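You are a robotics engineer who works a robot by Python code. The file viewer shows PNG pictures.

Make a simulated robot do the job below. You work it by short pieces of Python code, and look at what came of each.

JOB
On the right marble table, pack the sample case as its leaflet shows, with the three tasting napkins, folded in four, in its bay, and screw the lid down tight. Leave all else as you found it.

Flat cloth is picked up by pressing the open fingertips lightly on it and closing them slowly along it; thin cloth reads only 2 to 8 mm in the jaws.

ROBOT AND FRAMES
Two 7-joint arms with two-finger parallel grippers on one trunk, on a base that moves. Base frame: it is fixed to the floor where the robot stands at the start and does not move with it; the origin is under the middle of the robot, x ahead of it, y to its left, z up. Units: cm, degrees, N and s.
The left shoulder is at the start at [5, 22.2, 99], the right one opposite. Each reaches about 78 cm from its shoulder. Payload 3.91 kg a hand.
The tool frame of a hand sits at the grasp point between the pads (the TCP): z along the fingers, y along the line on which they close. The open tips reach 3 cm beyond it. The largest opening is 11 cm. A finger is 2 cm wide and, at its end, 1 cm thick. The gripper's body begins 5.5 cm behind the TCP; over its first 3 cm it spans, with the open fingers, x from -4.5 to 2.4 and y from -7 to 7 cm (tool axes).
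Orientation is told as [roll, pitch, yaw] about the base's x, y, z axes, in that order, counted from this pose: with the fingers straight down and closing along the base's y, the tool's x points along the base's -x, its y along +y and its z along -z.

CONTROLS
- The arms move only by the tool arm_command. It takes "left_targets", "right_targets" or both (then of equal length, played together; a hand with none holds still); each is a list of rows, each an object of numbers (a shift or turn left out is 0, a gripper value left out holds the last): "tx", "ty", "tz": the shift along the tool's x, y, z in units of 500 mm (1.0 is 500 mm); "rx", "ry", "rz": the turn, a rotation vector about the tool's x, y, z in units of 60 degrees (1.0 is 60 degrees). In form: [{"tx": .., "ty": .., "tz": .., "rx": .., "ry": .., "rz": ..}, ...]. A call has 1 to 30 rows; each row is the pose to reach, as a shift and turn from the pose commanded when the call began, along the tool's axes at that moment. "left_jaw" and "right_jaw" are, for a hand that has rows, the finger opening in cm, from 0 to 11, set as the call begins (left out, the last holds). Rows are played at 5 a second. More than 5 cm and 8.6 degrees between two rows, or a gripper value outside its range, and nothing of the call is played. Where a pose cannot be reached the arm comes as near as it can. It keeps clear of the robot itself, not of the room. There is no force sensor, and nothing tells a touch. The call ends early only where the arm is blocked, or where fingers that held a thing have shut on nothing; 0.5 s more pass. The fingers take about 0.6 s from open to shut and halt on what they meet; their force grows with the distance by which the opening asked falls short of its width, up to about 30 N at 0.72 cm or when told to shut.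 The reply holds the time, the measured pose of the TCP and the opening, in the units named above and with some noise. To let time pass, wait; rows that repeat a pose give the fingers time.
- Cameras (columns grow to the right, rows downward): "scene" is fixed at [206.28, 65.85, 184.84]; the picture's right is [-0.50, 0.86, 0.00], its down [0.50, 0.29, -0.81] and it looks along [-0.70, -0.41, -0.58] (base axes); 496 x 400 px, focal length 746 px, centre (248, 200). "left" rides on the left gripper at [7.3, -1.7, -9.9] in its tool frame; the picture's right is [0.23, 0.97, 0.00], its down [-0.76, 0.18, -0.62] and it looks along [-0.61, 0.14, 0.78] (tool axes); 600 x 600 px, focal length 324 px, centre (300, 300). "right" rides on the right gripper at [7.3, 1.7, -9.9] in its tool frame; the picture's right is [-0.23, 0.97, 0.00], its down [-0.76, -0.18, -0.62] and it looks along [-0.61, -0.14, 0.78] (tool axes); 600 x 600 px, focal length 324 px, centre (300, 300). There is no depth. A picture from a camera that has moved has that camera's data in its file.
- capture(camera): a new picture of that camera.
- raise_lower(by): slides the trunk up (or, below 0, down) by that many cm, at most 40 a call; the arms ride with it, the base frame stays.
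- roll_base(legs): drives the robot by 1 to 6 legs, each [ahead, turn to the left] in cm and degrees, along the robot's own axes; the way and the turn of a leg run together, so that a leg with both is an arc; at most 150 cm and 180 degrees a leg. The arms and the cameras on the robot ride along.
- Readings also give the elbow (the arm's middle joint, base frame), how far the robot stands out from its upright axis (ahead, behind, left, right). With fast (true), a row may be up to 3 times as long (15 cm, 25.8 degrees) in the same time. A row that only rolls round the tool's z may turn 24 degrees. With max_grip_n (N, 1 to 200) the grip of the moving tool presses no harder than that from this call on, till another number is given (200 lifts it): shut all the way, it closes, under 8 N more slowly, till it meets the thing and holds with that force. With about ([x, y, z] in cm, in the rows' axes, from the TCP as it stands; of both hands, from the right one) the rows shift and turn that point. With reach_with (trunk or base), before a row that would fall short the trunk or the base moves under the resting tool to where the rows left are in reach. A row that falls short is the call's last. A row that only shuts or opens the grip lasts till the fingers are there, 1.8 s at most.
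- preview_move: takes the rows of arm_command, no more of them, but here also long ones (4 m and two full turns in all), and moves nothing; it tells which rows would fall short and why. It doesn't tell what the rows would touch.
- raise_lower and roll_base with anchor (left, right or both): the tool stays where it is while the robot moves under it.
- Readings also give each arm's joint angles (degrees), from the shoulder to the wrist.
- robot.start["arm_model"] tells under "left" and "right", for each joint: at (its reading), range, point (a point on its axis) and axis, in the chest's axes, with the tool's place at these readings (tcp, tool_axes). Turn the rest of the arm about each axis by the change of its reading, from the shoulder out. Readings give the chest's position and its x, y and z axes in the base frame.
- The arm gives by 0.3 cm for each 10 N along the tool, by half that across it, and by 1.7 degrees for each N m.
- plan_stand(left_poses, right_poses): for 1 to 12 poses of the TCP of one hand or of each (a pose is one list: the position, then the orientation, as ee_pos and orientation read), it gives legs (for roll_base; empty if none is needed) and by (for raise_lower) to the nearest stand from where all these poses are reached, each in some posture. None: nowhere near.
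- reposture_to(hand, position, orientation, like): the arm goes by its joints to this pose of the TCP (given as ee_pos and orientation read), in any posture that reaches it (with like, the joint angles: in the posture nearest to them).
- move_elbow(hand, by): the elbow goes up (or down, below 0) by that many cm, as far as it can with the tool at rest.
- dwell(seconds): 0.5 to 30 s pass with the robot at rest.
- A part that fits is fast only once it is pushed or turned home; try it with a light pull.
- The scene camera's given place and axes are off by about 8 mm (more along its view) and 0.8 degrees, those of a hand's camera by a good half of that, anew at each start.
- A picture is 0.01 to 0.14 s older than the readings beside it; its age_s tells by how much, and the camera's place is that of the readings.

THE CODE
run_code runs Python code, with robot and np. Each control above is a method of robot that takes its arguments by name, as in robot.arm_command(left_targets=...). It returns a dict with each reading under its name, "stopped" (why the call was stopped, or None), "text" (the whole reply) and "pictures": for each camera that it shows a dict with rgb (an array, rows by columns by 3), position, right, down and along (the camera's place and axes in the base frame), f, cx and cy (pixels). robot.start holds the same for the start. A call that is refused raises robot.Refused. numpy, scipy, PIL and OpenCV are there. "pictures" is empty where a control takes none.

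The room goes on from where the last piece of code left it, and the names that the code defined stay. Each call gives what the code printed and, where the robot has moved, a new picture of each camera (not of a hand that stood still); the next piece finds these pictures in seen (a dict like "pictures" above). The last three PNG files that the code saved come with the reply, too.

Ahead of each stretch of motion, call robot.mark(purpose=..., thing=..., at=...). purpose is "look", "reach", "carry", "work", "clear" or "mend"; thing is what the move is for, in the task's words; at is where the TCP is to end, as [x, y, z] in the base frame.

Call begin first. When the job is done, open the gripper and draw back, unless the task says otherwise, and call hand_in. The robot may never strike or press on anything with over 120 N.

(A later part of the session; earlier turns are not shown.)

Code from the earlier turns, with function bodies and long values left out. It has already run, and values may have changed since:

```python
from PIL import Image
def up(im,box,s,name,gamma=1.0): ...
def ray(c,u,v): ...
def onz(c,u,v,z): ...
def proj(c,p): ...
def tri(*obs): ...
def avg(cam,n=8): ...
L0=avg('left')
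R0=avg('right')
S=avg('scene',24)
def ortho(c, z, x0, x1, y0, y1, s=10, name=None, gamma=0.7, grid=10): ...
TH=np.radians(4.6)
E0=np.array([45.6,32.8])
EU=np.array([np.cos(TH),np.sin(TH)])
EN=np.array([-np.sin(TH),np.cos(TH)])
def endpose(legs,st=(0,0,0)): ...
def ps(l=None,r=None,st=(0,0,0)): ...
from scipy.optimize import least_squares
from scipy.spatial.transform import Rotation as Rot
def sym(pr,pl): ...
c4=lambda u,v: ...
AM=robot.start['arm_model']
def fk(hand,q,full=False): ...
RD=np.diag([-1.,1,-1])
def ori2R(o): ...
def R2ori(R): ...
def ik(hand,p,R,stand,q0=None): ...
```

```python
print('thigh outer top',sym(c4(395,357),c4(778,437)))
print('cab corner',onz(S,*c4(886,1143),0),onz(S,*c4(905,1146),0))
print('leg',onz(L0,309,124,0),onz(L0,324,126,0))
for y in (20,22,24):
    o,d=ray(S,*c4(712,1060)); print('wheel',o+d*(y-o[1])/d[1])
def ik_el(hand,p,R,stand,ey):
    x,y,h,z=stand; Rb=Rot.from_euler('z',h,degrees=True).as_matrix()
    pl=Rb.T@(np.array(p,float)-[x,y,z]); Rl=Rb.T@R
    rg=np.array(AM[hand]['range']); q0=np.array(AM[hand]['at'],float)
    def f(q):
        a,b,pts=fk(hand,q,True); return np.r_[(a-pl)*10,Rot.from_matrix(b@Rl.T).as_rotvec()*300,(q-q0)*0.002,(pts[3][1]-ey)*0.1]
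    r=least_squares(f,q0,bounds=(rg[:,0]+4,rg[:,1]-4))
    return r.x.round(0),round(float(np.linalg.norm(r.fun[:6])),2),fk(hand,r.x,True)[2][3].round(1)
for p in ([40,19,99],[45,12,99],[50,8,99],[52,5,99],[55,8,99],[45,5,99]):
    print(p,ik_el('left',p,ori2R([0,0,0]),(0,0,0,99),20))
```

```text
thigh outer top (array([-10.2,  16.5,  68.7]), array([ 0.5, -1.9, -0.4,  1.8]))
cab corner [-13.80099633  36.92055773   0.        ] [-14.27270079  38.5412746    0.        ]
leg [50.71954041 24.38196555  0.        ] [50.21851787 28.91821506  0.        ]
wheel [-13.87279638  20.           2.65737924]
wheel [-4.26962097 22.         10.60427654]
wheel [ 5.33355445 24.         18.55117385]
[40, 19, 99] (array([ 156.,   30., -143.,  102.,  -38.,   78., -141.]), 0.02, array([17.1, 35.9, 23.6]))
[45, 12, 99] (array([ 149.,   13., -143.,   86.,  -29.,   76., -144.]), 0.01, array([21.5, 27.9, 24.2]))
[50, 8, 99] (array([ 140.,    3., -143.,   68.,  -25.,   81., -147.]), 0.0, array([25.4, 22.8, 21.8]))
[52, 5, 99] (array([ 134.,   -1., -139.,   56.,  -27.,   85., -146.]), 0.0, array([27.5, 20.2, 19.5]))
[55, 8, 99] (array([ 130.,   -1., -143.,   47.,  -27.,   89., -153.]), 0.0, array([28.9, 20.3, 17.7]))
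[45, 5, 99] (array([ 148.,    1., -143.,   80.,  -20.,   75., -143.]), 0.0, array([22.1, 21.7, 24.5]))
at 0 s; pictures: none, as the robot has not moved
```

```python
ST={'last':robot.start}; CMD={}
def meas(hand,r=None):
    r=r or ST['last']; return np.array(r[hand+'_ee_pos'],float),ori2R(r[hand+'_orientation'])
def sync(hand=None):
    for h in ([hand] if hand else ['left','right']): CMD[h]=meas(h)
def show(r):
    ST['last']=r
    print('t',r['time'],'stopped',r['stopped'],'| base',r.get('robot x, y, heading'),'chest',r.get('chest position'),'out',r.get('stands out'))
    for h in ('left','right'): print('  ',h,r[h+'_ee_pos'],r[h+'_orientation'],'w',r[h+'_grip_width'],'q',r[h+'_joint angles'],'el',r[h+'_elbow'])
    extra=[l for l in r['text'].split('\n') if l.split(':')[0] not in r]
    if extra: print('  ',extra)
    return r
robot.mark(purpose='reach',thing='the long side of the table, by the napkins',at=[100,20,99])
r=show(robot.reposture_to(hand='left',position=[48,8,99],orientation=[0,0,0],like=[144,4,-143,74,-24,79,-146]))
if r['stopped'] is None and r['stands out'][2]<33:
    r=show(robot.roll_base(legs=[[28.5,84]]))
```

```text
t 1.6 stopped None | base [0.16, -0.11, 0.1] chest [-0.0, -0.0, 98.9] out [53.0, 29.0, 34.0, 49.0]
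   left [48.02, 8.01, 98.98] [0.1, 0.0, 0.2] w 11.02 q [135.7, 12.4, -126.8, 74.0, -40.9, 84.8, -135.8] el [26.4, 27.1, 119.1]
   right [35.87, -18.34, 100.34] [0.1, 0.2, 0.3] w 11.02 q [136.5, 46.0, -106.3, 109.0, -54.3, 97.4, -119.6] el [20.6, -42.3, 114.5]
at 2 s; pictures: scene, left
```

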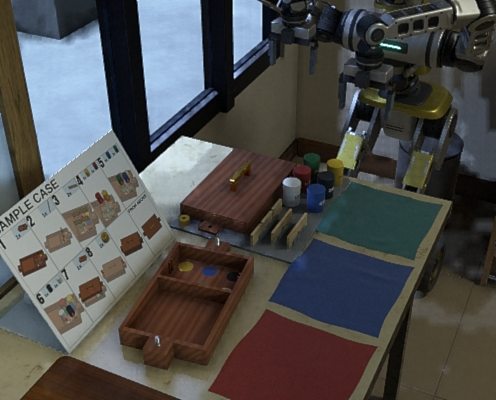

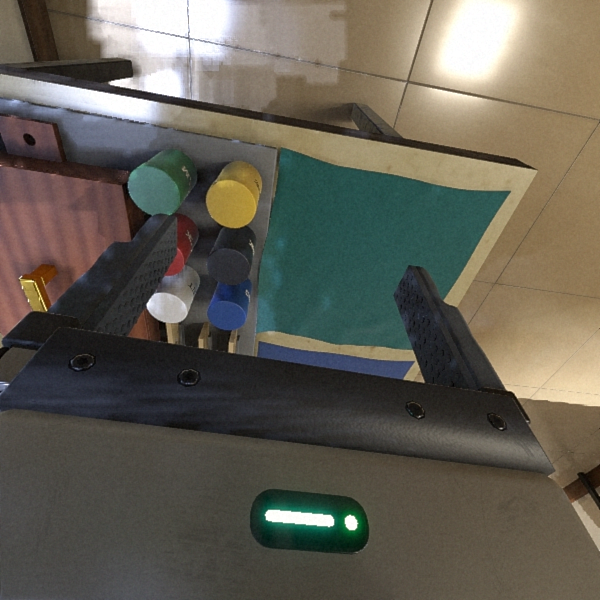

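```python
L1=avg('left')
r=show(robot.roll_base(legs=[[28.0,82.5]]))
```

```text
t 5.7 stopped None | base [19.1, 17.4, 83.7] chest [19.14, 17.08, 98.91] out [53.0, 29.0, 34.0, 49.0]
   left [16.68, 65.64, 98.99] [0.0, 0.0, 83.6] w 11.02 q [135.7, 12.5, -126.6, 74.2, -41.1, 84.8, -135.6] el [-4.8, 46.4, 119.1]
   right [41.42, 50.63, 100.36] [0.1, 0.2, 83.8] w 11.02 q [136.5, 46.0, -106.2, 109.0, -54.3, 97.4, -119.6] el [63.5, 32.7, 114.5]
at 6 s; pictures: scene, right, left
```

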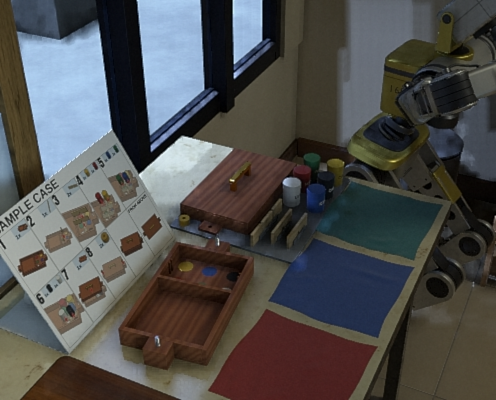

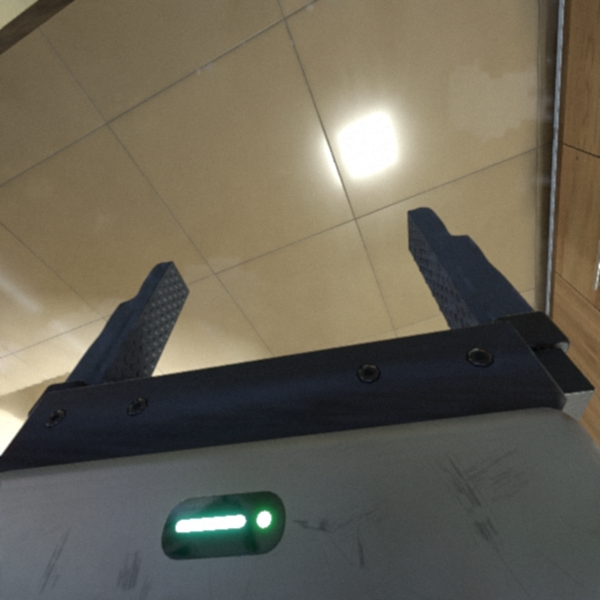

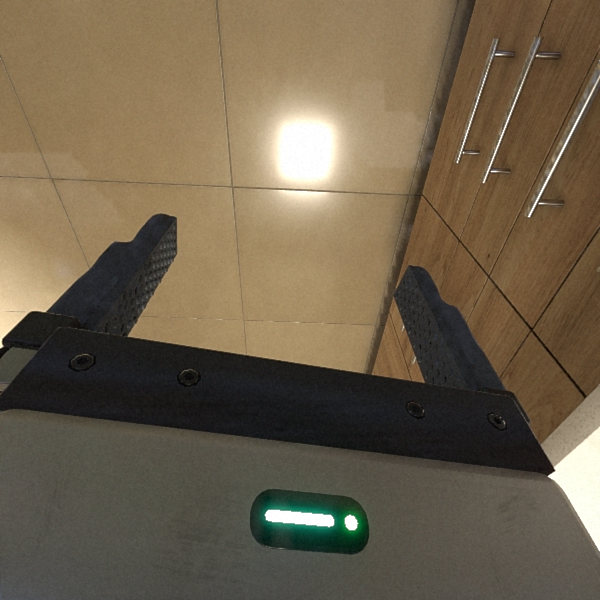

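```python
S2=avg('scene');L2=avg('left');R2=avg('right')
up(S2['rgb'],(300,0,496,330),4,'a.png',0.5)
for uv in [(475,0),(420,195),(368,372)]: print(onz(L2,*uv,10).round(1),onz(L2,*uv,0).round(1))
print('handle/seam',tri((L2,420,195),(R2,563,145)))
def onlat(u,v,lat,st=(19.14,17.08,83.6)):
    h=np.radians(st[2]); f=np.array([np.cos(h),np.sin(h),0]); l=np.array([-np.sin(h),np.cos(h),0]); b=np.array([st[0],st[1],0])
    o,d=ray(S2,u,v); t=(lat-(o-b)@l)/(d@l); p=o+d*t; return round(float((p-b)@f),1),round(float(p[2]),1)
print('wheel',onlat(437,287,-22),'wheel front',onlat(455,287,-22),'knee',onlat(470,246,-16),'hip front',onlat(415,160,-14),'hip back',onlat(352,140,-12),'chest back',onlat(385,60,-12))
```

```text
[-20.6  46.3  10. ] [-24.5  45.1   0. ]
[-23.8  90.8  10. ] [-27.9  94.1   0. ]
[-28.8 176.3  10. ] [-33.5 188.2   0. ]
handle/seam (array([-23.35,  89.76,  11.67]), [0.54, 0.54])
wheel (18.2, 42.0) wheel front (23.2, 44.7) knee (23.1, 55.3) hip front (2.8, 74.6) hip back (-18.1, 72.6) chest back (-10.6, 99.9)
at 6 s; pictures: a.png
```

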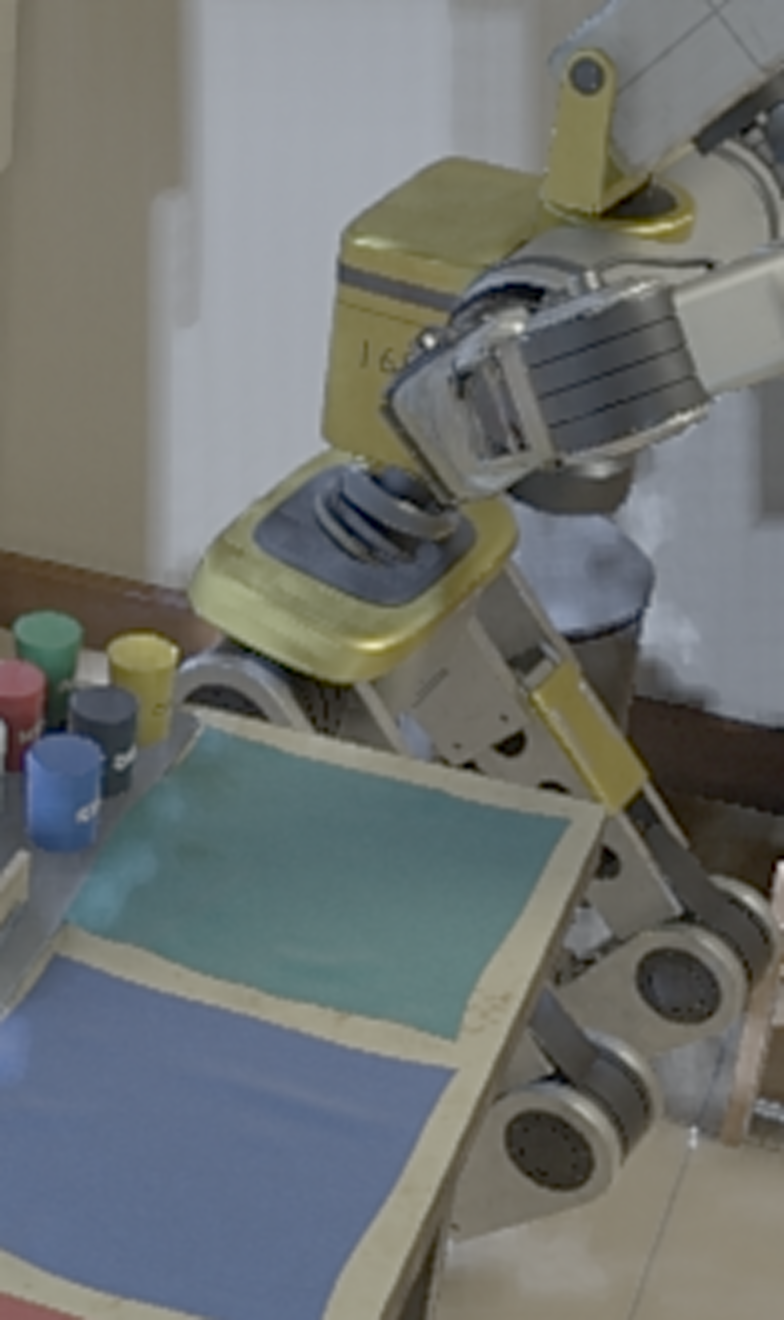

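```python
legs=[[19.6,0],[41.4,-79],[24.4,0],[18.85,-89.5]]
e=endpose(legs,(19.14,17.08,83.6)); print(e,(e[:2]-E0)@EU,(e[:2]-E0)@EN)
robot.mark(purpose='reach',thing='the tasting napkins, from the long side of the table',at=[98,7,99])
r=show(robot.roll_base(legs=legs))
b=np.array(r['chest position'][:2]); print((b-E0)@EU,(b-E0)@EN)
```

```text
[ 86.06460275  54.14128593 -84.9       ] 42.04580951991896 18.027325443372796
t 8.6 stopped stopped in leg 1: the robot was blocked (the scanner: something stands in the base's way); the commanded pose is now the measured one | base [19.06, 20.66, 83.4] chest [19.51, 20.32, 98.91] out [53.0, 29.0, 34.0, 49.0]
   left [17.04, 68.89, 98.98] [0.0, 0.0, 83.6] w 11.02 q [135.7, 12.6, -126.6, 74.2, -41.1, 84.8, -135.6] el [-4.4, 49.6, 119.1]
   right [41.79, 53.88, 100.35] [0.1, 0.2, 83.8] w 11.02 q [136.4, 46.0, -106.2, 109.0, -54.3, 97.4, -119.6] el [63.9, 36.0, 114.5]
-27.006843514547647 -10.347410467394033
at 9 s; pictures: scene, right, left
```

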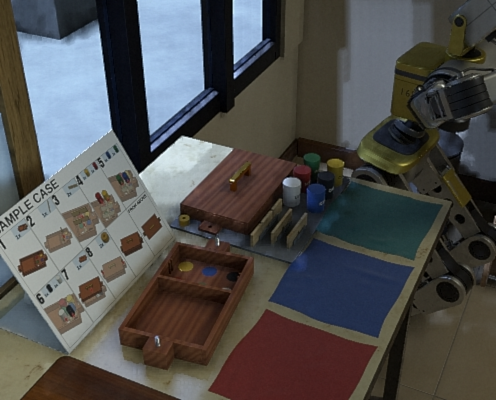

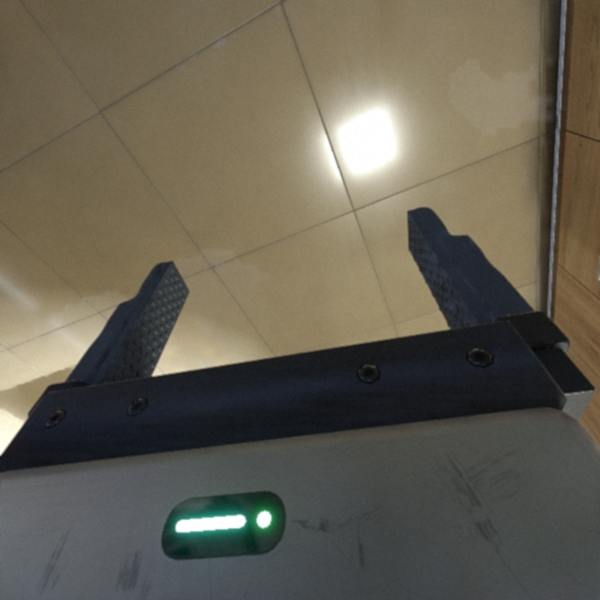

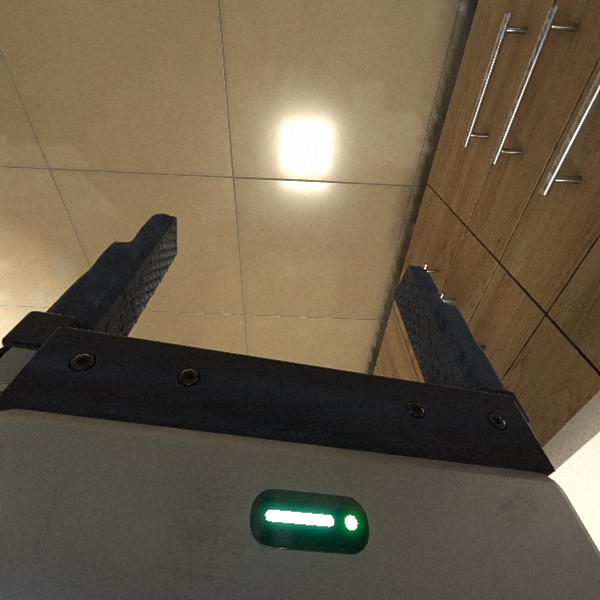

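```python
S3=avg('scene');L3=avg('left');R3=avg('right')
a=[ortho(c,0,-50,90,-10,130,4.5,None,0.6,20) for c in (S3,L2,R2,L1)]
Image.fromarray(np.vstack([np.hstack(a[:2]),np.hstack(a[2:])])).save('a.png')
up(np.hstack([S['rgb'][180:380,396:496],S2['rgb'][180:380,396:496],S3['rgb'][180:380,396:496]]),(0,0,300,200),5,'b.png',0.45)
```

```text
at 9 s; pictures: a.png, b.png
```

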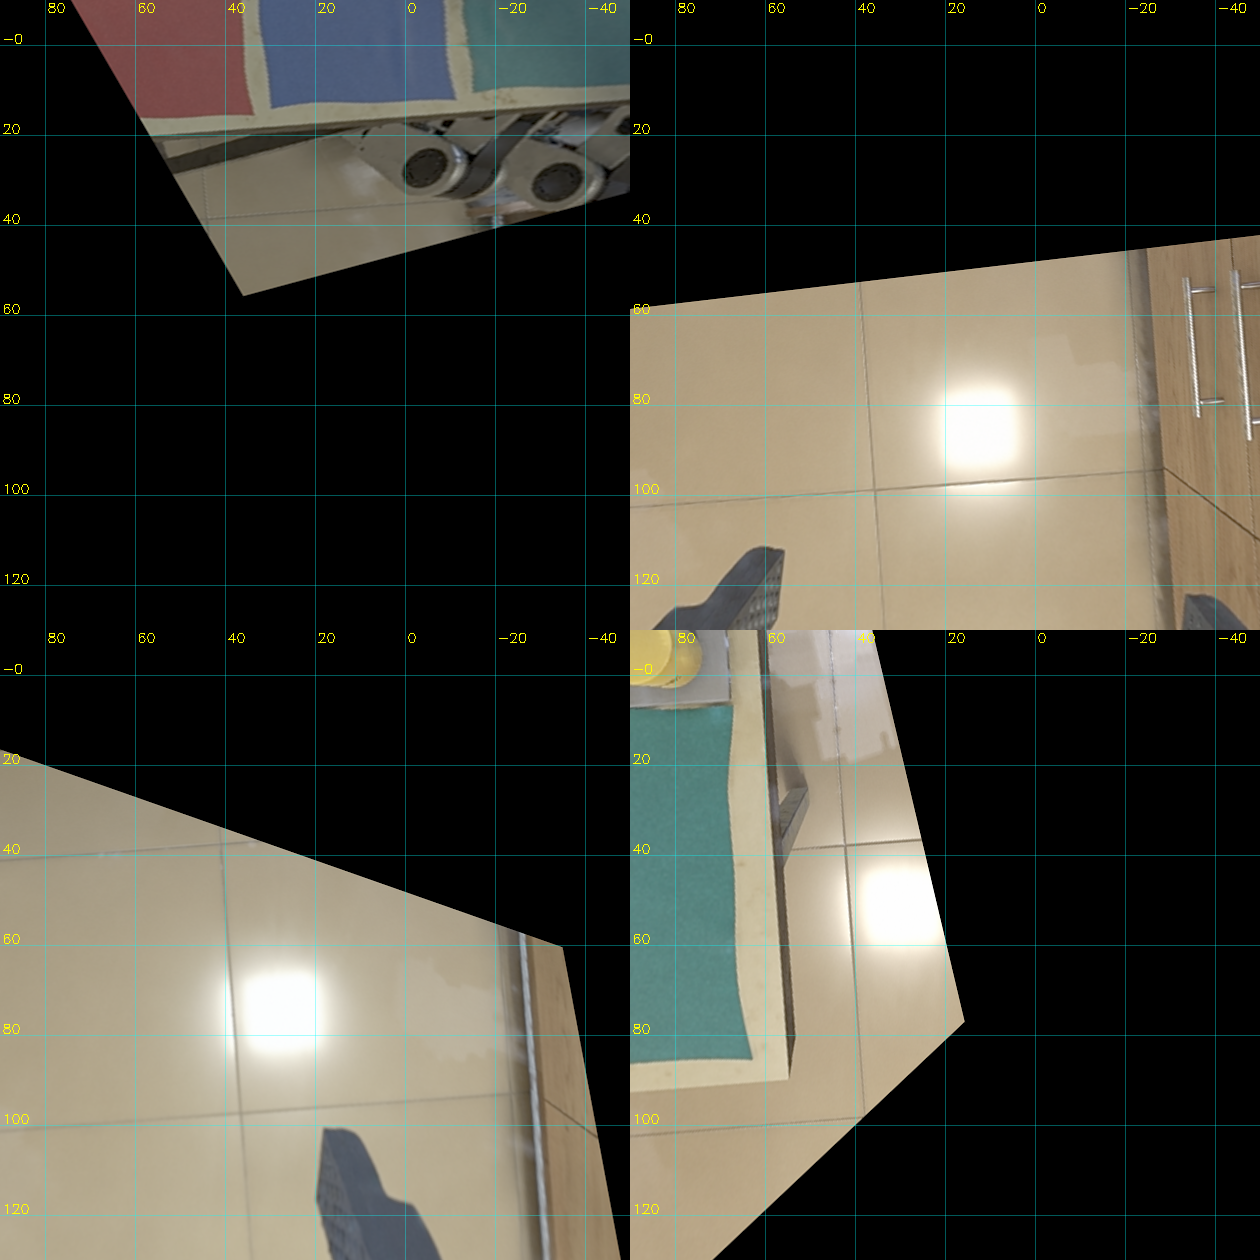

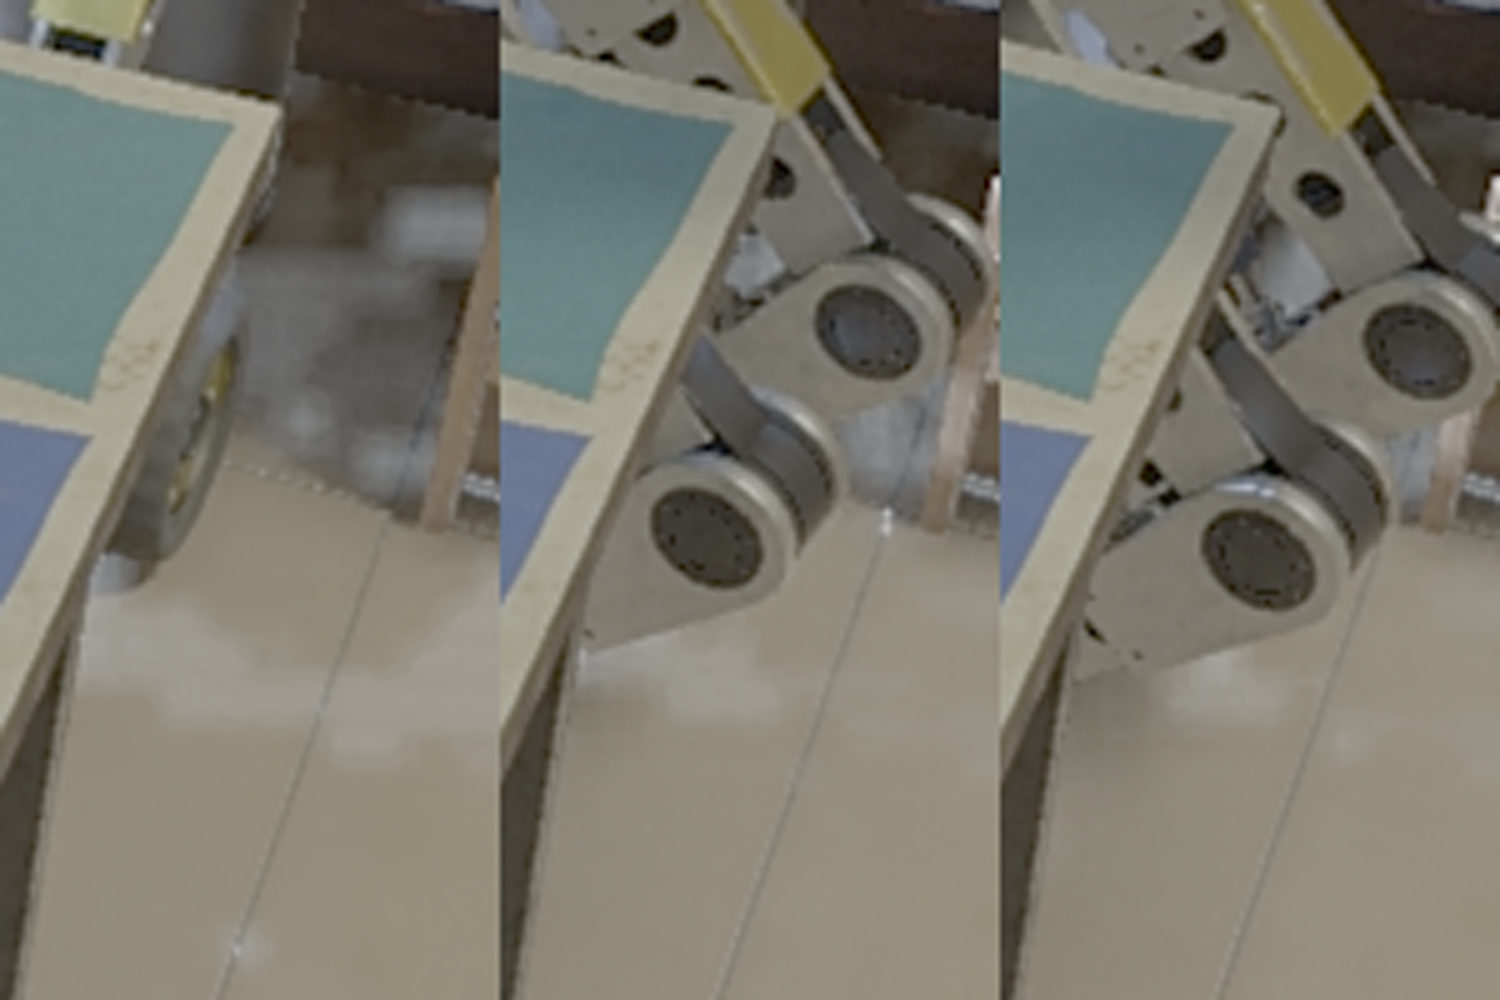

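```python
st=(19.51,20.32,83.6)
legs=[[0,20],[12,0],[43.2,-99]]
e=endpose(legs,st); u,w=(e[:2]-E0)@EU,(e[:2]-E0)@EN; print(e,u,w)
Rr=w-18
legs+=[[42-Rr-u,0],[Rr*np.pi/2,-89.7]]
e=endpose(legs,st); print(legs,e,(e[:2]-E0)@EU,(e[:2]-E0)@EN)
legs=[[round(float(a),1),round(float(b),1)] for a,b in legs]
r=show(robot.roll_base(legs=legs))
b=np.array(r['chest position'][:2]); print((b-E0)@EU,(b-E0)@EN)
```

```text
[38.98422435 62.78415087  4.6       ] -4.18976878802279 30.418146369463965
[[0, 20], [12, 0], [43.2, -99], [np.float64(33.77162241855883), 0], [np.float64(19.506378702755377), -89.7]] [ 86.06059627  54.13720562 -85.1       ] 42.041488710465416 18.023579586509612
t 20.8 stopped None | base [84.3, 52.31, -87.0] chest [84.5, 51.77, 98.91] out [53.0, 29.0, 35.0, 49.0]
   left [95.03, 4.29, 98.98] [0.0, 0.0, -86.8] w 11.02 q [135.5, 12.7, -126.4, 74.2, -41.3, 84.9, -135.5] el [113.0, 26.8, 119.0]
   right [68.1, 14.94, 100.34] [0.1, 0.2, -86.7] w 11.02 q [136.2, 46.1, -106.0, 108.9, -54.4, 97.5, -119.6] el [43.3, 28.9, 114.4]
40.296071966466464 15.789157167922403
at 21 s; pictures: scene, right, left
```

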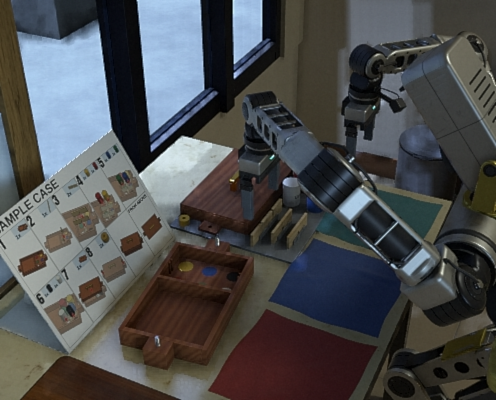

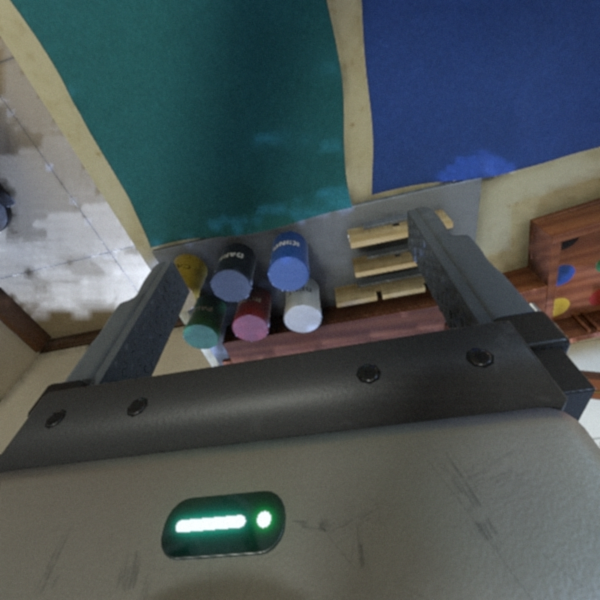

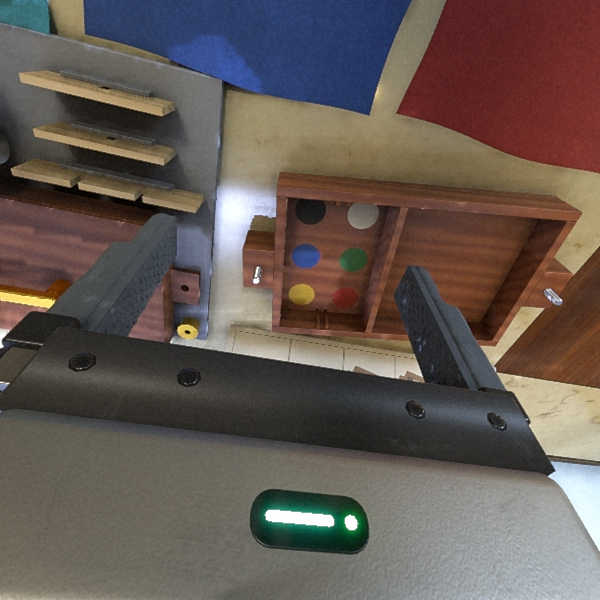

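```python
sync()
S4=avg('scene',12);L4=avg('left',12);R4=avg('right',12)
up(L4['rgb'],(230,150,600,370),4,'a.png',0.7)
up(L4['rgb'],(0,20,260,360),4,'b.png',0.7)
up(R4['rgb'],(130,150,600,380),3,'c.png',0.6)
```

```text
at 21 s; pictures: a.png, b.png, c.png
```

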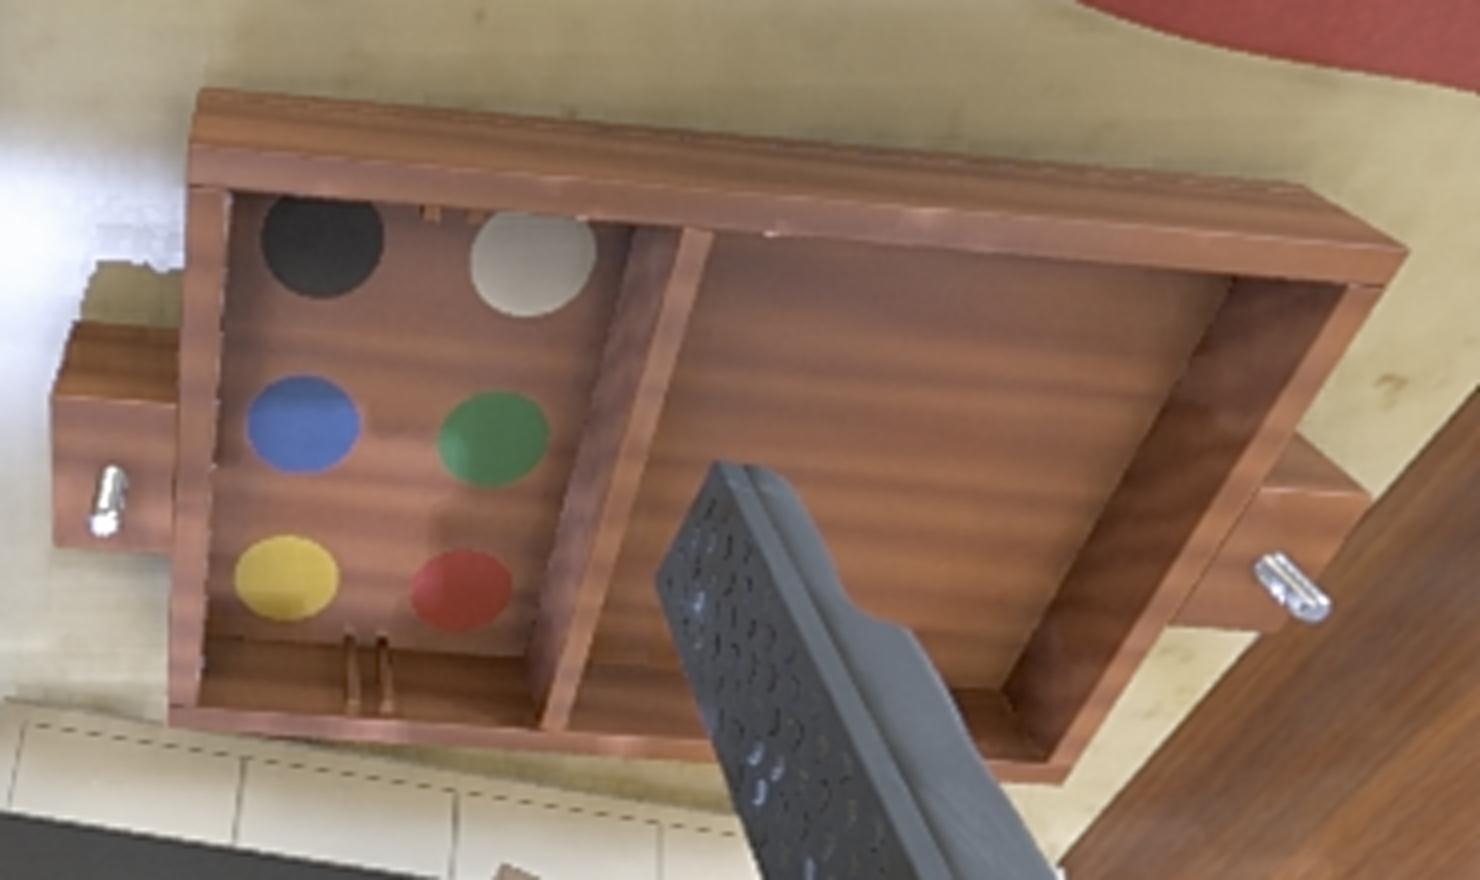

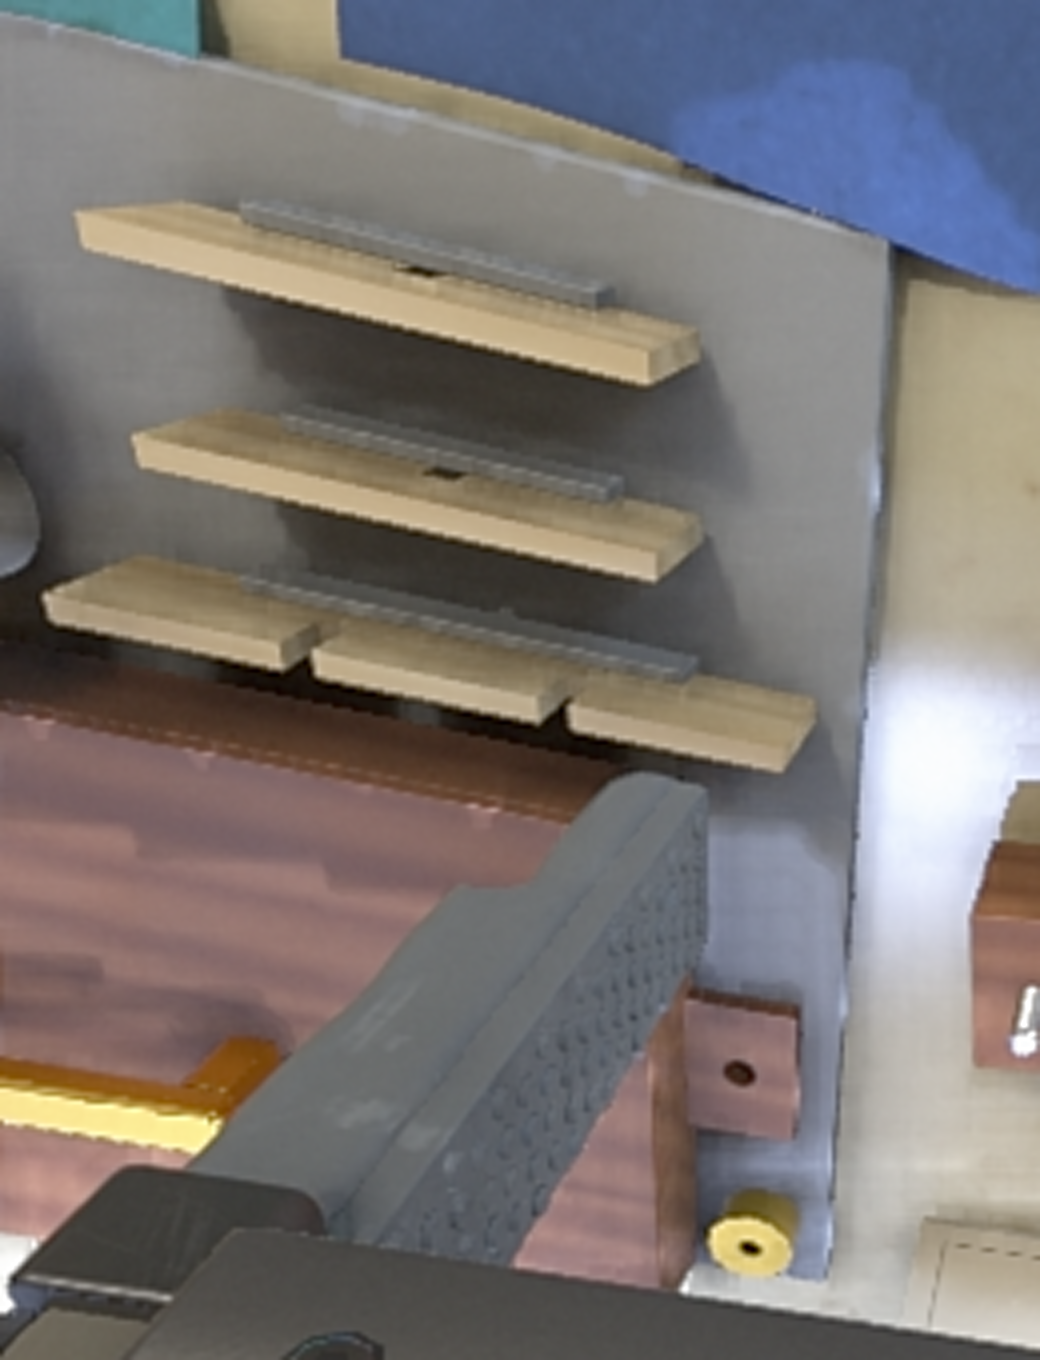

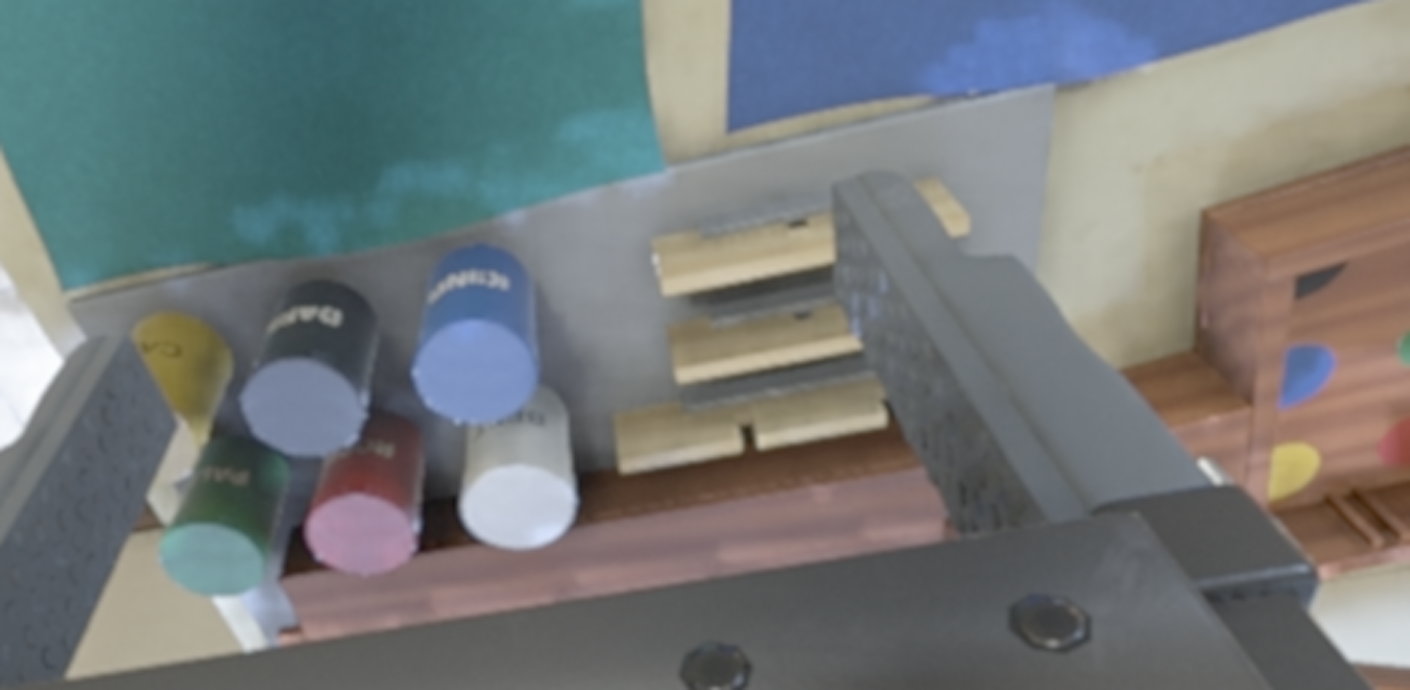

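```python
def camR(c): 
    M=np.stack([c['right'],c['down'],c['along']],1); U,_,Vt=np.linalg.svd(M); return U@Vt
VIEWS={'S':(S,'scene',None),'L0':(L0,'left',0),'R0':(R0,'right',0),'L1':(L1,'left',0),'L4':(L4,'left',1),'R4':(R4,'right',1)}
OBS=[]
def ob(view,off,s,**pts):
    for k,(U,V) in pts.items(): OBS.append((view,k,off[0]+U/s,off[1]+V/s))
ob('L4',(230,150),4,A=(191,143),B=(1410,250),C=(168,725),D=(1063,785),A0=(203,89),B0=(1298,184),dk=(322,237),dw=(533,259),db=(304,424),dg=(494,439),dy=(287,577),dr=(462,590),s1t=(104,522),s2t=(1314,606),s1b=(112,476),s2b=(1272,570))
ob('S',(100,120),4,A=(613,548),B=(425,925),C=(308,489),D=(77,838),B0=(432,980),dy=(343,585),db=(438,605),dk=(535,626),s1t=(470,475),s1b=(472,502),s2t=(227,868),s2b=(233,901),
   gfl=(866,440),bfr=(856,476),bfl=(675,722),rfr=(668,757),gfr=(1005,245),matL=(762,572),hole1=(440,427),nut1=(337,390),tw=(767,246),tb=(864,274),tk=(902,222),ty=(942,173),tr=(808,198),tg=(848,150))
ob('L4',(0,20),4,gfl=(198,56),bfr=(339,57),matL=(892,240),hole1=(739,1072),nut1=(750,1246),d1a=(76,212),d1b=(80,245),d2a=(132,436),d2b=(137,467),d3a=(42,593),d3b=(49,624),d3n1=(283,671),d3n2=(316,674),d3n3=(539,724),d1d=(650,386))
ob('L4',(0,0),1,bfl=(370,114),rfr=(397,113))
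ob('R4',(130,150),3,gfr=(62,291),gfl=(665,170),bfr=(728,132),matL=(1055,86),A0=(1203,211),tb=(475,370),tk=(305,406),tw=(519,503),tr=(363,526),tg=(213,557),d1b=(664,296),d2b=(679,384),d3b=(621,474),d3n1=(744,455),d3n2=(758,447),d3n3=(888,423),d1d=(971,229))
ob('L0',(0,0),1,gfr=(170,204),gnr=(385,238),tcorner=(403,220),tg=(42,249))
ob('R0',(0,0),1,gfr=(530,204),ty=(526,268),hole2=(336.8,278.8),nut2=(284,290.6))
ob('L1',(0,0),1,gfr=(280,148),gnr=(511,191),tcorner=(536,170),tg=(156,191),ty=(231,204),tk=(230,267),tb=(228,315),tw=(166,308),hole2=(29,140),gfl=(257,332),bfr=(259,342))
ob('S',(0,0),1,gnr=(442.5,205.5),tcorner=(452,202))
CAL={'scene':np.zeros(6),'left':np.zeros(6),'right':np.zeros(6)}; DRIFT={0:np.zeros(3),1:np.zeros(3)}; PTS={}
def fix(c,cam,stand=None,cal=None,drift=None):
    e=(cal or CAL)[cam]; R=camR(c); p=np.array(c['position'],float)+R@e[:3]; R=R@Rot.from_rotvec(np.radians(e[3:])).as_matrix()
    if stand is not None:
        d=(drift or DRIFT)[stand]; Rz=Rot.from_euler('z',d[2],degrees=True).as_matrix(); o=np.array([85,10,0.])
        p=Rz@(p-o)+o+[d[0],d[1],0]; R=Rz@R
    k=dict(c); k.update(position=p,right=R[:,0],down=R[:,1],along=R[:,2]); return k
def bundle(ref=1,extra=None,verbose=True):
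    global PTS
    names=sorted({o[1] for o in OBS if sum(1 for p in OBS if p[1]==o[1])>1})
    obs=[o for o in OBS if o[1] in names]; stands=sorted({v[2] for v in VIEWS.values() if v[2] is not None and v[2]!=ref})
    for s in stands: DRIFT.setdefault(s,np.zeros(3))
    DRIFT[ref]=np.zeros(3)
    cams=['scene','left','right']
    p0=[tri(*[(fix(*VIEWS[o[0]]),o[2],o[3]) for o in obs if o[1]==n])[0] for n in names]
    x0=np.r_[np.concatenate([CAL[c] for c in cams]),np.concatenate([DRIFT[s] for s in stands]),np.ravel(p0)]
    n0=18+3*len(stands); idx={n:i for i,n in enumerate(names)}
    byv={v:[o for o in obs if o[0]==v] for v in VIEWS}
    def un(x): return {c:x[6*i:6*i+6] for i,c in enumerate(cams)},{ref:np.zeros(3),**{s:x[18+3*i:21+3*i] for i,s in enumerate(stands)}},x[n0:].reshape(-1,3)
    def f(x):
        cal,dr,Pp=un(x); res=[]
        for v,os in byv.items():
            if not os: continue
            c=fix(*VIEWS[v],cal=cal,drift=dr)
            res.append(((proj(c,Pp[[idx[o[1]] for o in os]])-np.array([o[2:4] for o in os]))/0.6).ravel())
        res+= [cal['scene']/[.5,.5,.8,.5,.5,.5],cal['left']/[.25,.25,.3,.3,.3,.3],cal['right']/[.25,.25,.3,.3,.3,.3]]+[dr[s]/[1.5,1.5,1] for s in stands]
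        if extra: res.append(extra({n:Pp[i] for n,i in idx.items()},cal))
        return np.concatenate(res)
    r=least_squares(f,x0,loss='soft_l1',f_scale=2.)
    cal,dr,Pp=un(r.x); CAL.update(cal); DRIFT.update(dr); PTS={n:Pp[i] for n,i in idx.items()}
    k=0;bad=[]
    for v,os in byv.items():
        for o in os:
            e=r.fun[k:k+2]*0.6;k+=2
            if np.linalg.norm(e)>1.3: bad.append((v,o[1],e.round(1).tolist()))
    print('rms',np.sqrt(np.mean(r.fun[:k]**2))*0.6,'bad',bad)
    for c in cams: print(c,CAL[c].round(2))
    print({s:DRIFT[s].round(2) for s in DRIFT})
    if verbose:
        for n in names: print(n,PTS[n].round(2))
bundle()
```

```text
rms 0.4408868768012735 bad [('S', 'gfl', [-1.4, -0.2]), ('L0', 'gfr', [-1.5, -0.6])]
scene [-0.39 -0.34  0.99  0.57  0.16  0.42]
left [ 0.06 -0.19 -0.28  0.83 -0.26 -0.25]
right [0.07 0.04 0.13 0.14 0.25 0.02]
{0: array([-0.22, -0.4 , -0.43]), 1: array([0., 0., 0.])}
A [93.54  1.71 79.07]
A0 [93.59  1.67 74.75]
B [122.5    7.52  78.87]
B0 [122.2    7.58  74.8 ]
C [ 97.27 -16.41  78.87]
D [126.11 -10.57  78.92]
bfl [100.22   9.1   74.83]
bfr [75.37  7.8  74.47]
d1b [72.18  3.73 78.53]
d1d [83.05  4.44 78.58]
d2b [72.47 -0.31 78.57]
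d3b [69.77 -4.57 78.47]
d3n1 [74.93 -4.14 78.67]
d3n2 [75.55 -4.09 78.44]
d3n3 [80.72 -3.69 78.67]
db [98.85 -6.67 75.35]
dk [97.64 -1.02 75.3 ]
dy [ 99.99 -12.31  75.29]
gfl [72.88  7.06 75.07]
gfr [48.11  5.91 74.62]
gnr [46.81 30.63 74.48]
hole1 [ 85.47 -14.99  76.03]
hole2 [ 52.36 -17.23  75.96]
matL [86.86  7.85 75.09]
nut1 [ 86.54 -21.61  76.95]
rfr [102.63   9.88  74.63]
s1b [93.64 -7.71 78.89]
s1t [93.68 -7.84 80.91]
s2b [125.98  -1.24  79.18]
s2t [125.88  -1.18  81.11]
tb [65.05  3.4  81.24]
tcorner [44.31 31.89 74.36]
tg [52.41 -4.   81.17]
tk [58.61  3.   81.29]
tr [59.07 -3.43 81.1 ]
tw [65.54 -3.3  81.24]
ty [51.92  2.6  81.39]
at 21 s; pictures: none, as the robot has not moved
```

```python
ZT=74.6
Sf=fix(S,'scene')
ortho(Sf,ZT+0.1,40,135,-5,42,14,'a.png',0.7,5)
for n,uv in dict(g_nr=(442.5,205.5),g_nl=(415,259.5),b_nr=(413.5,267),b_nl=(378.3,337.3),r_nr=(377.3,346.7),r_fl=(208.3,390.3)).items(): print(n,onz(Sf,*uv,ZT+.1).round(1))
from scipy.spatial.transform import Slerp
def as_R(o): 
    o=np.array(o,float); return o if o.shape==(3,3) else ori2R(o)
def dense(start,wps,blend):
    Pp=[np.array(start[0],float)]+[np.array(w[0],float) for w in wps]; Rs=[start[1]]
    for w in wps: Rs.append(Rs[-1] if len(w)<2 or w[1] is None else as_R(w[1]))
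    n=len(wps); sl=Slerp(np.arange(n+1),Rot.from_matrix(Rs)); Pp=np.array(Pp)
    ln=np.maximum(np.linalg.norm(np.diff(Pp,axis=0),axis=1),1e-6)
    T=np.linspace(0,n,n*100+1); pos=np.stack([np.interp(T,np.arange(n+1),Pp[:,k]) for k in range(3)],1)
    for i in range(1,n):
        b=min(blend,ln[i-1]*.49,ln[i]*.49)
        if b<1e-3: continue
        t0,t1=i-b/ln[i-1],i+b/ln[i]; a=Pp[i]+(Pp[i-1]-Pp[i])*b/ln[i-1]; c=Pp[i]+(Pp[i+1]-Pp[i])*b/ln[i]
        m=(T>t0)&(T<t1); s=np.interp(T[m],[t0,i,t1],[0,.5,1])[:,None]
        pos[m]=(1-s)**2*a+2*s*(1-s)*Pp[i]+s**2*c
    return T,pos,sl
def plan(left=None,right=None,v=18,w=38,blend=3,ease=True,hold=0):
    W={h:x for h,x in (('left',left),('right',right)) if x}
    D={h:dense(CMD[h],x,blend) for h,x in W.items()}
    cost={}
    for h,(T,pos,sl) in D.items():
        Rr=sl(T); da=np.degrees((Rr[1:]*Rr[:-1].inv()).magnitude()); dp=np.linalg.norm(np.diff(pos,axis=0),axis=1)
        cost[h]=np.maximum(dp/v,da/w)+1e-7
    if len(D)==2 and len(left)==len(right):
        m=np.maximum(cost['left'],cost['right']); cost={h:m for h in D}
    tot=max(c.sum() for c in cost.values())
    n=max(1,int(np.ceil(tot/0.2-1e-3)))
    sp=np.ones(n)
    if ease and n>=3: sp=np.r_[.5,np.ones(n-1),.55,.2]
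    fr=np.cumsum(sp)/sp.sum()
    fr=np.r_[fr,np.ones(hold)]
    out={}
    for h,(T,pos,sl) in D.items():
        c=np.r_[0,np.cumsum(cost[h])]; c/=c[-1]; t=np.interp(fr,c,T)
        out[h]=[(np.array([np.interp(x,T,pos[:,k]) for k in range(3)]),sl(min(x,T[-1])).as_matrix()) for x in t]
    return out
def rows(h,poses):
    p0,R0=CMD[h]; o=[]
    for p,R in poses:
        t=R0.T@(p-p0)/50; rv=np.degrees(Rot.from_matrix(R0.T@R).as_rotvec())/60
        o.append(dict(zip(('tx','ty','tz','rx','ry','rz'),map(float,np.r_[t,rv]))))
    return o
def prev(left=None,right=None,**kw):
    pl=plan(left,right,**kw); n=len(next(iter(pl.values()))); ix=np.unique(np.linspace(0,n-1,min(n,30)).round().astype(int))
    o=robot.preview_move(**{h+'_targets':rows(h,[pl[h][i] for i in ix]) for h in pl}); print(n,'rows:',o['text']); return o
def play(pl,lj=None,rj=None,quiet=False,**kw):
    n=len(next(iter(pl.values()))); k=int(np.ceil(n/30)); cuts=np.linspace(0,n,k+1).round().astype(int)
    for a,b in zip(cuts[:-1],cuts[1:]):
        args={h+'_targets':rows(h,pl[h][a:b]) for h in pl}
        if lj is not None: args['left_jaw']=lj
        if rj is not None: args['right_jaw']=rj
        r=robot.arm_command(**args,**kw); ST['last']=r
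        if r['stopped']:
            sync(); show(r); raise RuntimeError('stopped: '+str(r['stopped']))
        for h in pl: CMD[h]=pl[h][b-1]
    for h in pl:
        p,R=meas(h); 
        if not quiet: print('t',r['time'],h,p,r[h+'_orientation'],'w',r[h+'_grip_width'],'err',(p-CMD[h][0]).round(2),np.degrees(Rot.from_matrix(R@CMD[h][1].T).as_rotvec()).round(1),'q',r[h+'_joint angles'],'chest z',r['chest position'][2])
    ex=[l for l in r['text'].split('\n') if l.split(':')[0] not in r]
    if ex: print(ex)
    return r
def go(left=None,right=None,lj=None,rj=None,v=18,w=38,blend=3,ease=True,hold=0,**kw):
    return play(plan(left,right,v,w,blend,ease,hold),lj,rj,**kw)
def V3(*a): return np.array(a,float)
print(prev(left=[([98,21,82],[0,10,3.5])],right=[([78,19.8,82],[0,10,-176.5])]))
print(prev(left=[([98,21,82],[0,0,3.5])],right=[([78,19.8,82],[0,0,-176.5])]))
```

```text
g_nr [47.3 30.6 74.7]
g_nl [71.3 31.8 74.7]
b_nr [74.1 32.4 74.7]
b_nl [98.7 33.7 74.7]
r_nr [101.3  34.5  74.7]
r_fl [127.4  11.   74.7]
14 rows: every row is in reach
{'stopped': None, 'text': 'every row is in reach', 'every row is in reach': '', 'pictures': {}}
14 rows: every row is in reach
{'stopped': None, 'text': 'every row is in reach', 'every row is in reach': '', 'pictures': {}}
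at 21 s; pictures: scene, a.png
```

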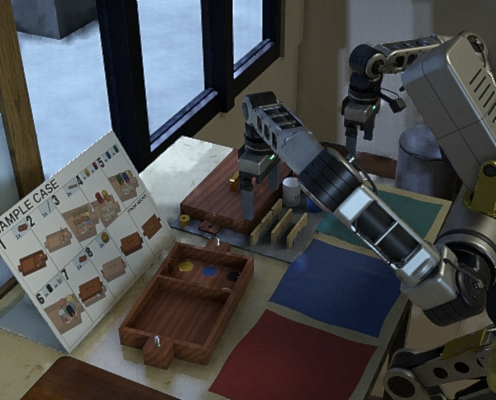

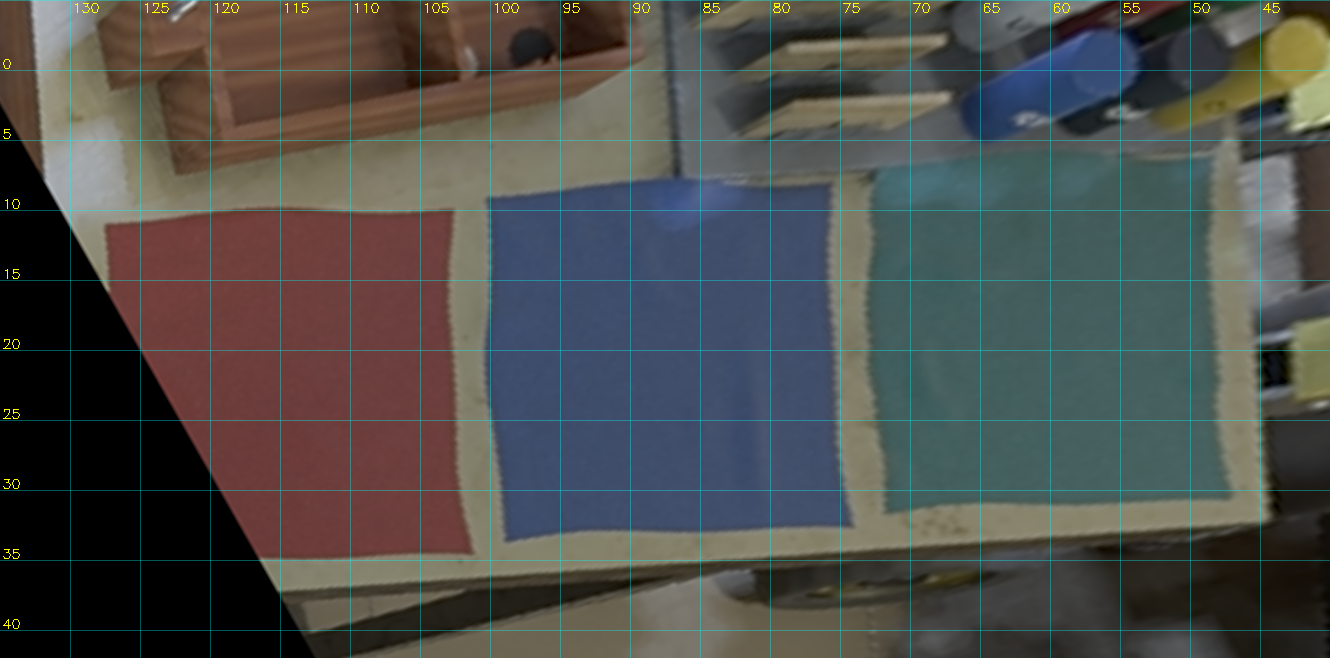

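```python
S4f=fix(S4,'scene')
up(S4['rgb'],(330,50,430,170),8,'a.png',0.6)
p,R=meas('right')
for q in ([7.3,1.7,-9.9],[10,1.7,-9.9],[10,1.7,-13],[0,0,3],[0,0,-19]): print(q,((proj(S4f,p+R@q)-[330,50])*8).round(0))
```

```text
[7.3, 1.7, -9.9] [526. 472.]
[10, 1.7, -9.9] [627. 493.]
[10, 1.7, -13] [640. 386.]
[0, 0, 3] [245. 802.]
[0, 0, -19] [312.  76.]
at 21 s; pictures: a.png
```

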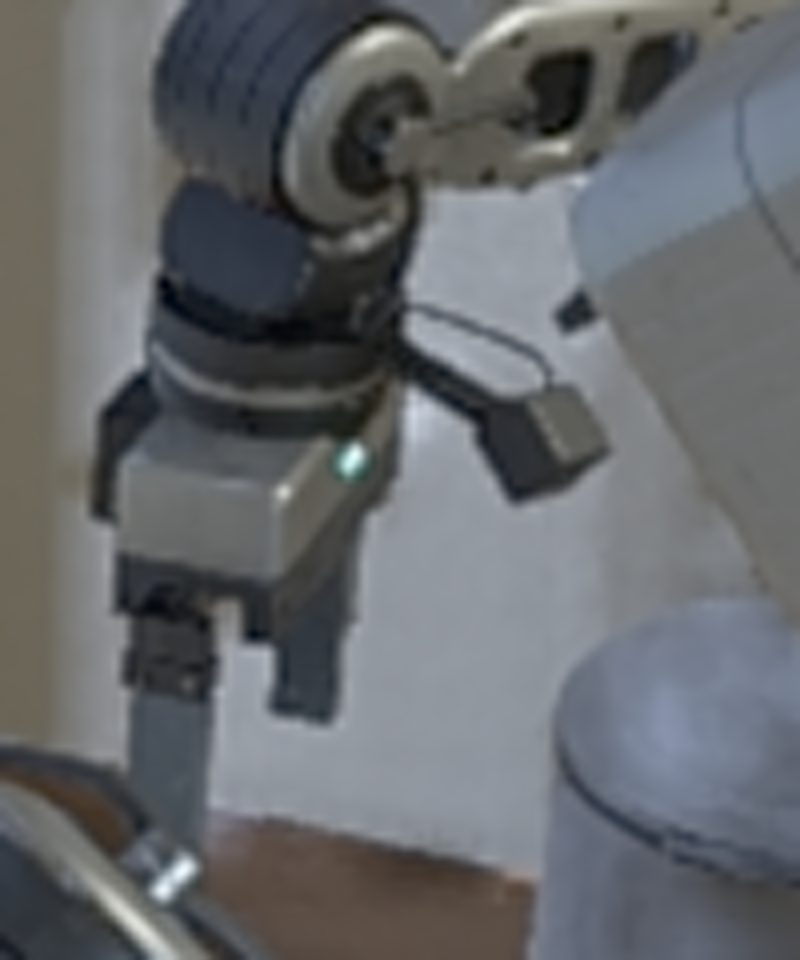

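```python
yb=2.8
PL=V3(98.3,21.25,0);PR=V3(77.3,20.22,0)
OL=[0,3,yb];OR=[0,3,yb-180]
robot.mark(purpose='reach',thing='blue tasting napkin, its middle line',at=[98.3,21.25,77.6])
r=go(left=[(PL+[0,-1,86],OL),(PL+[0,0,80.5],OL)],right=[(PR+[-0.5,0,86],OR),(PR+[0,0,80.5],OR)],lj=5,rj=5)
show(r)
L5=avg('left');R5=avg('right')
```

```text
t 24.4 left [98.32 21.2  80.5 ] [0.2, 2.9, 2.7] w 5.03 err [ 0.02 -0.05  0.  ] [ 0.2 -0.1 -0.1] q [127.6, 34.7, -128.6, 131.2, -73.7, 57.3, -8.9] chest z 98.86
t 24.4 right [77.27 20.25 80.48] [-0.1, 3.2, -177.1] w 4.96 err [-0.03  0.03 -0.02] [ 0.1 -0.2  0.1] q [131.0, 24.4, -130.5, 128.9, -68.6, 50.2, -6.3] chest z 98.86
t 24.4 stopped None | base [84.3, 52.31, -87.0] chest [84.49, 51.76, 98.86] out [37.0, 29.0, 45.0, 40.0]
   left [98.32, 21.2, 80.5] [0.2, 2.9, 2.7] w 5.03 q [127.6, 34.7, -128.6, 131.2, -73.7, 57.3, -8.9] el [123.7, 27.9, 113.4]
   right [77.27, 20.25, 80.48] [-0.1, 3.2, -177.1] w 4.96 q [131.0, 24.4, -130.5, 128.9, -68.6, 50.2, -6.3] el [52.8, 23.3, 116.1]
at 24 s; pictures: scene, right, left
```

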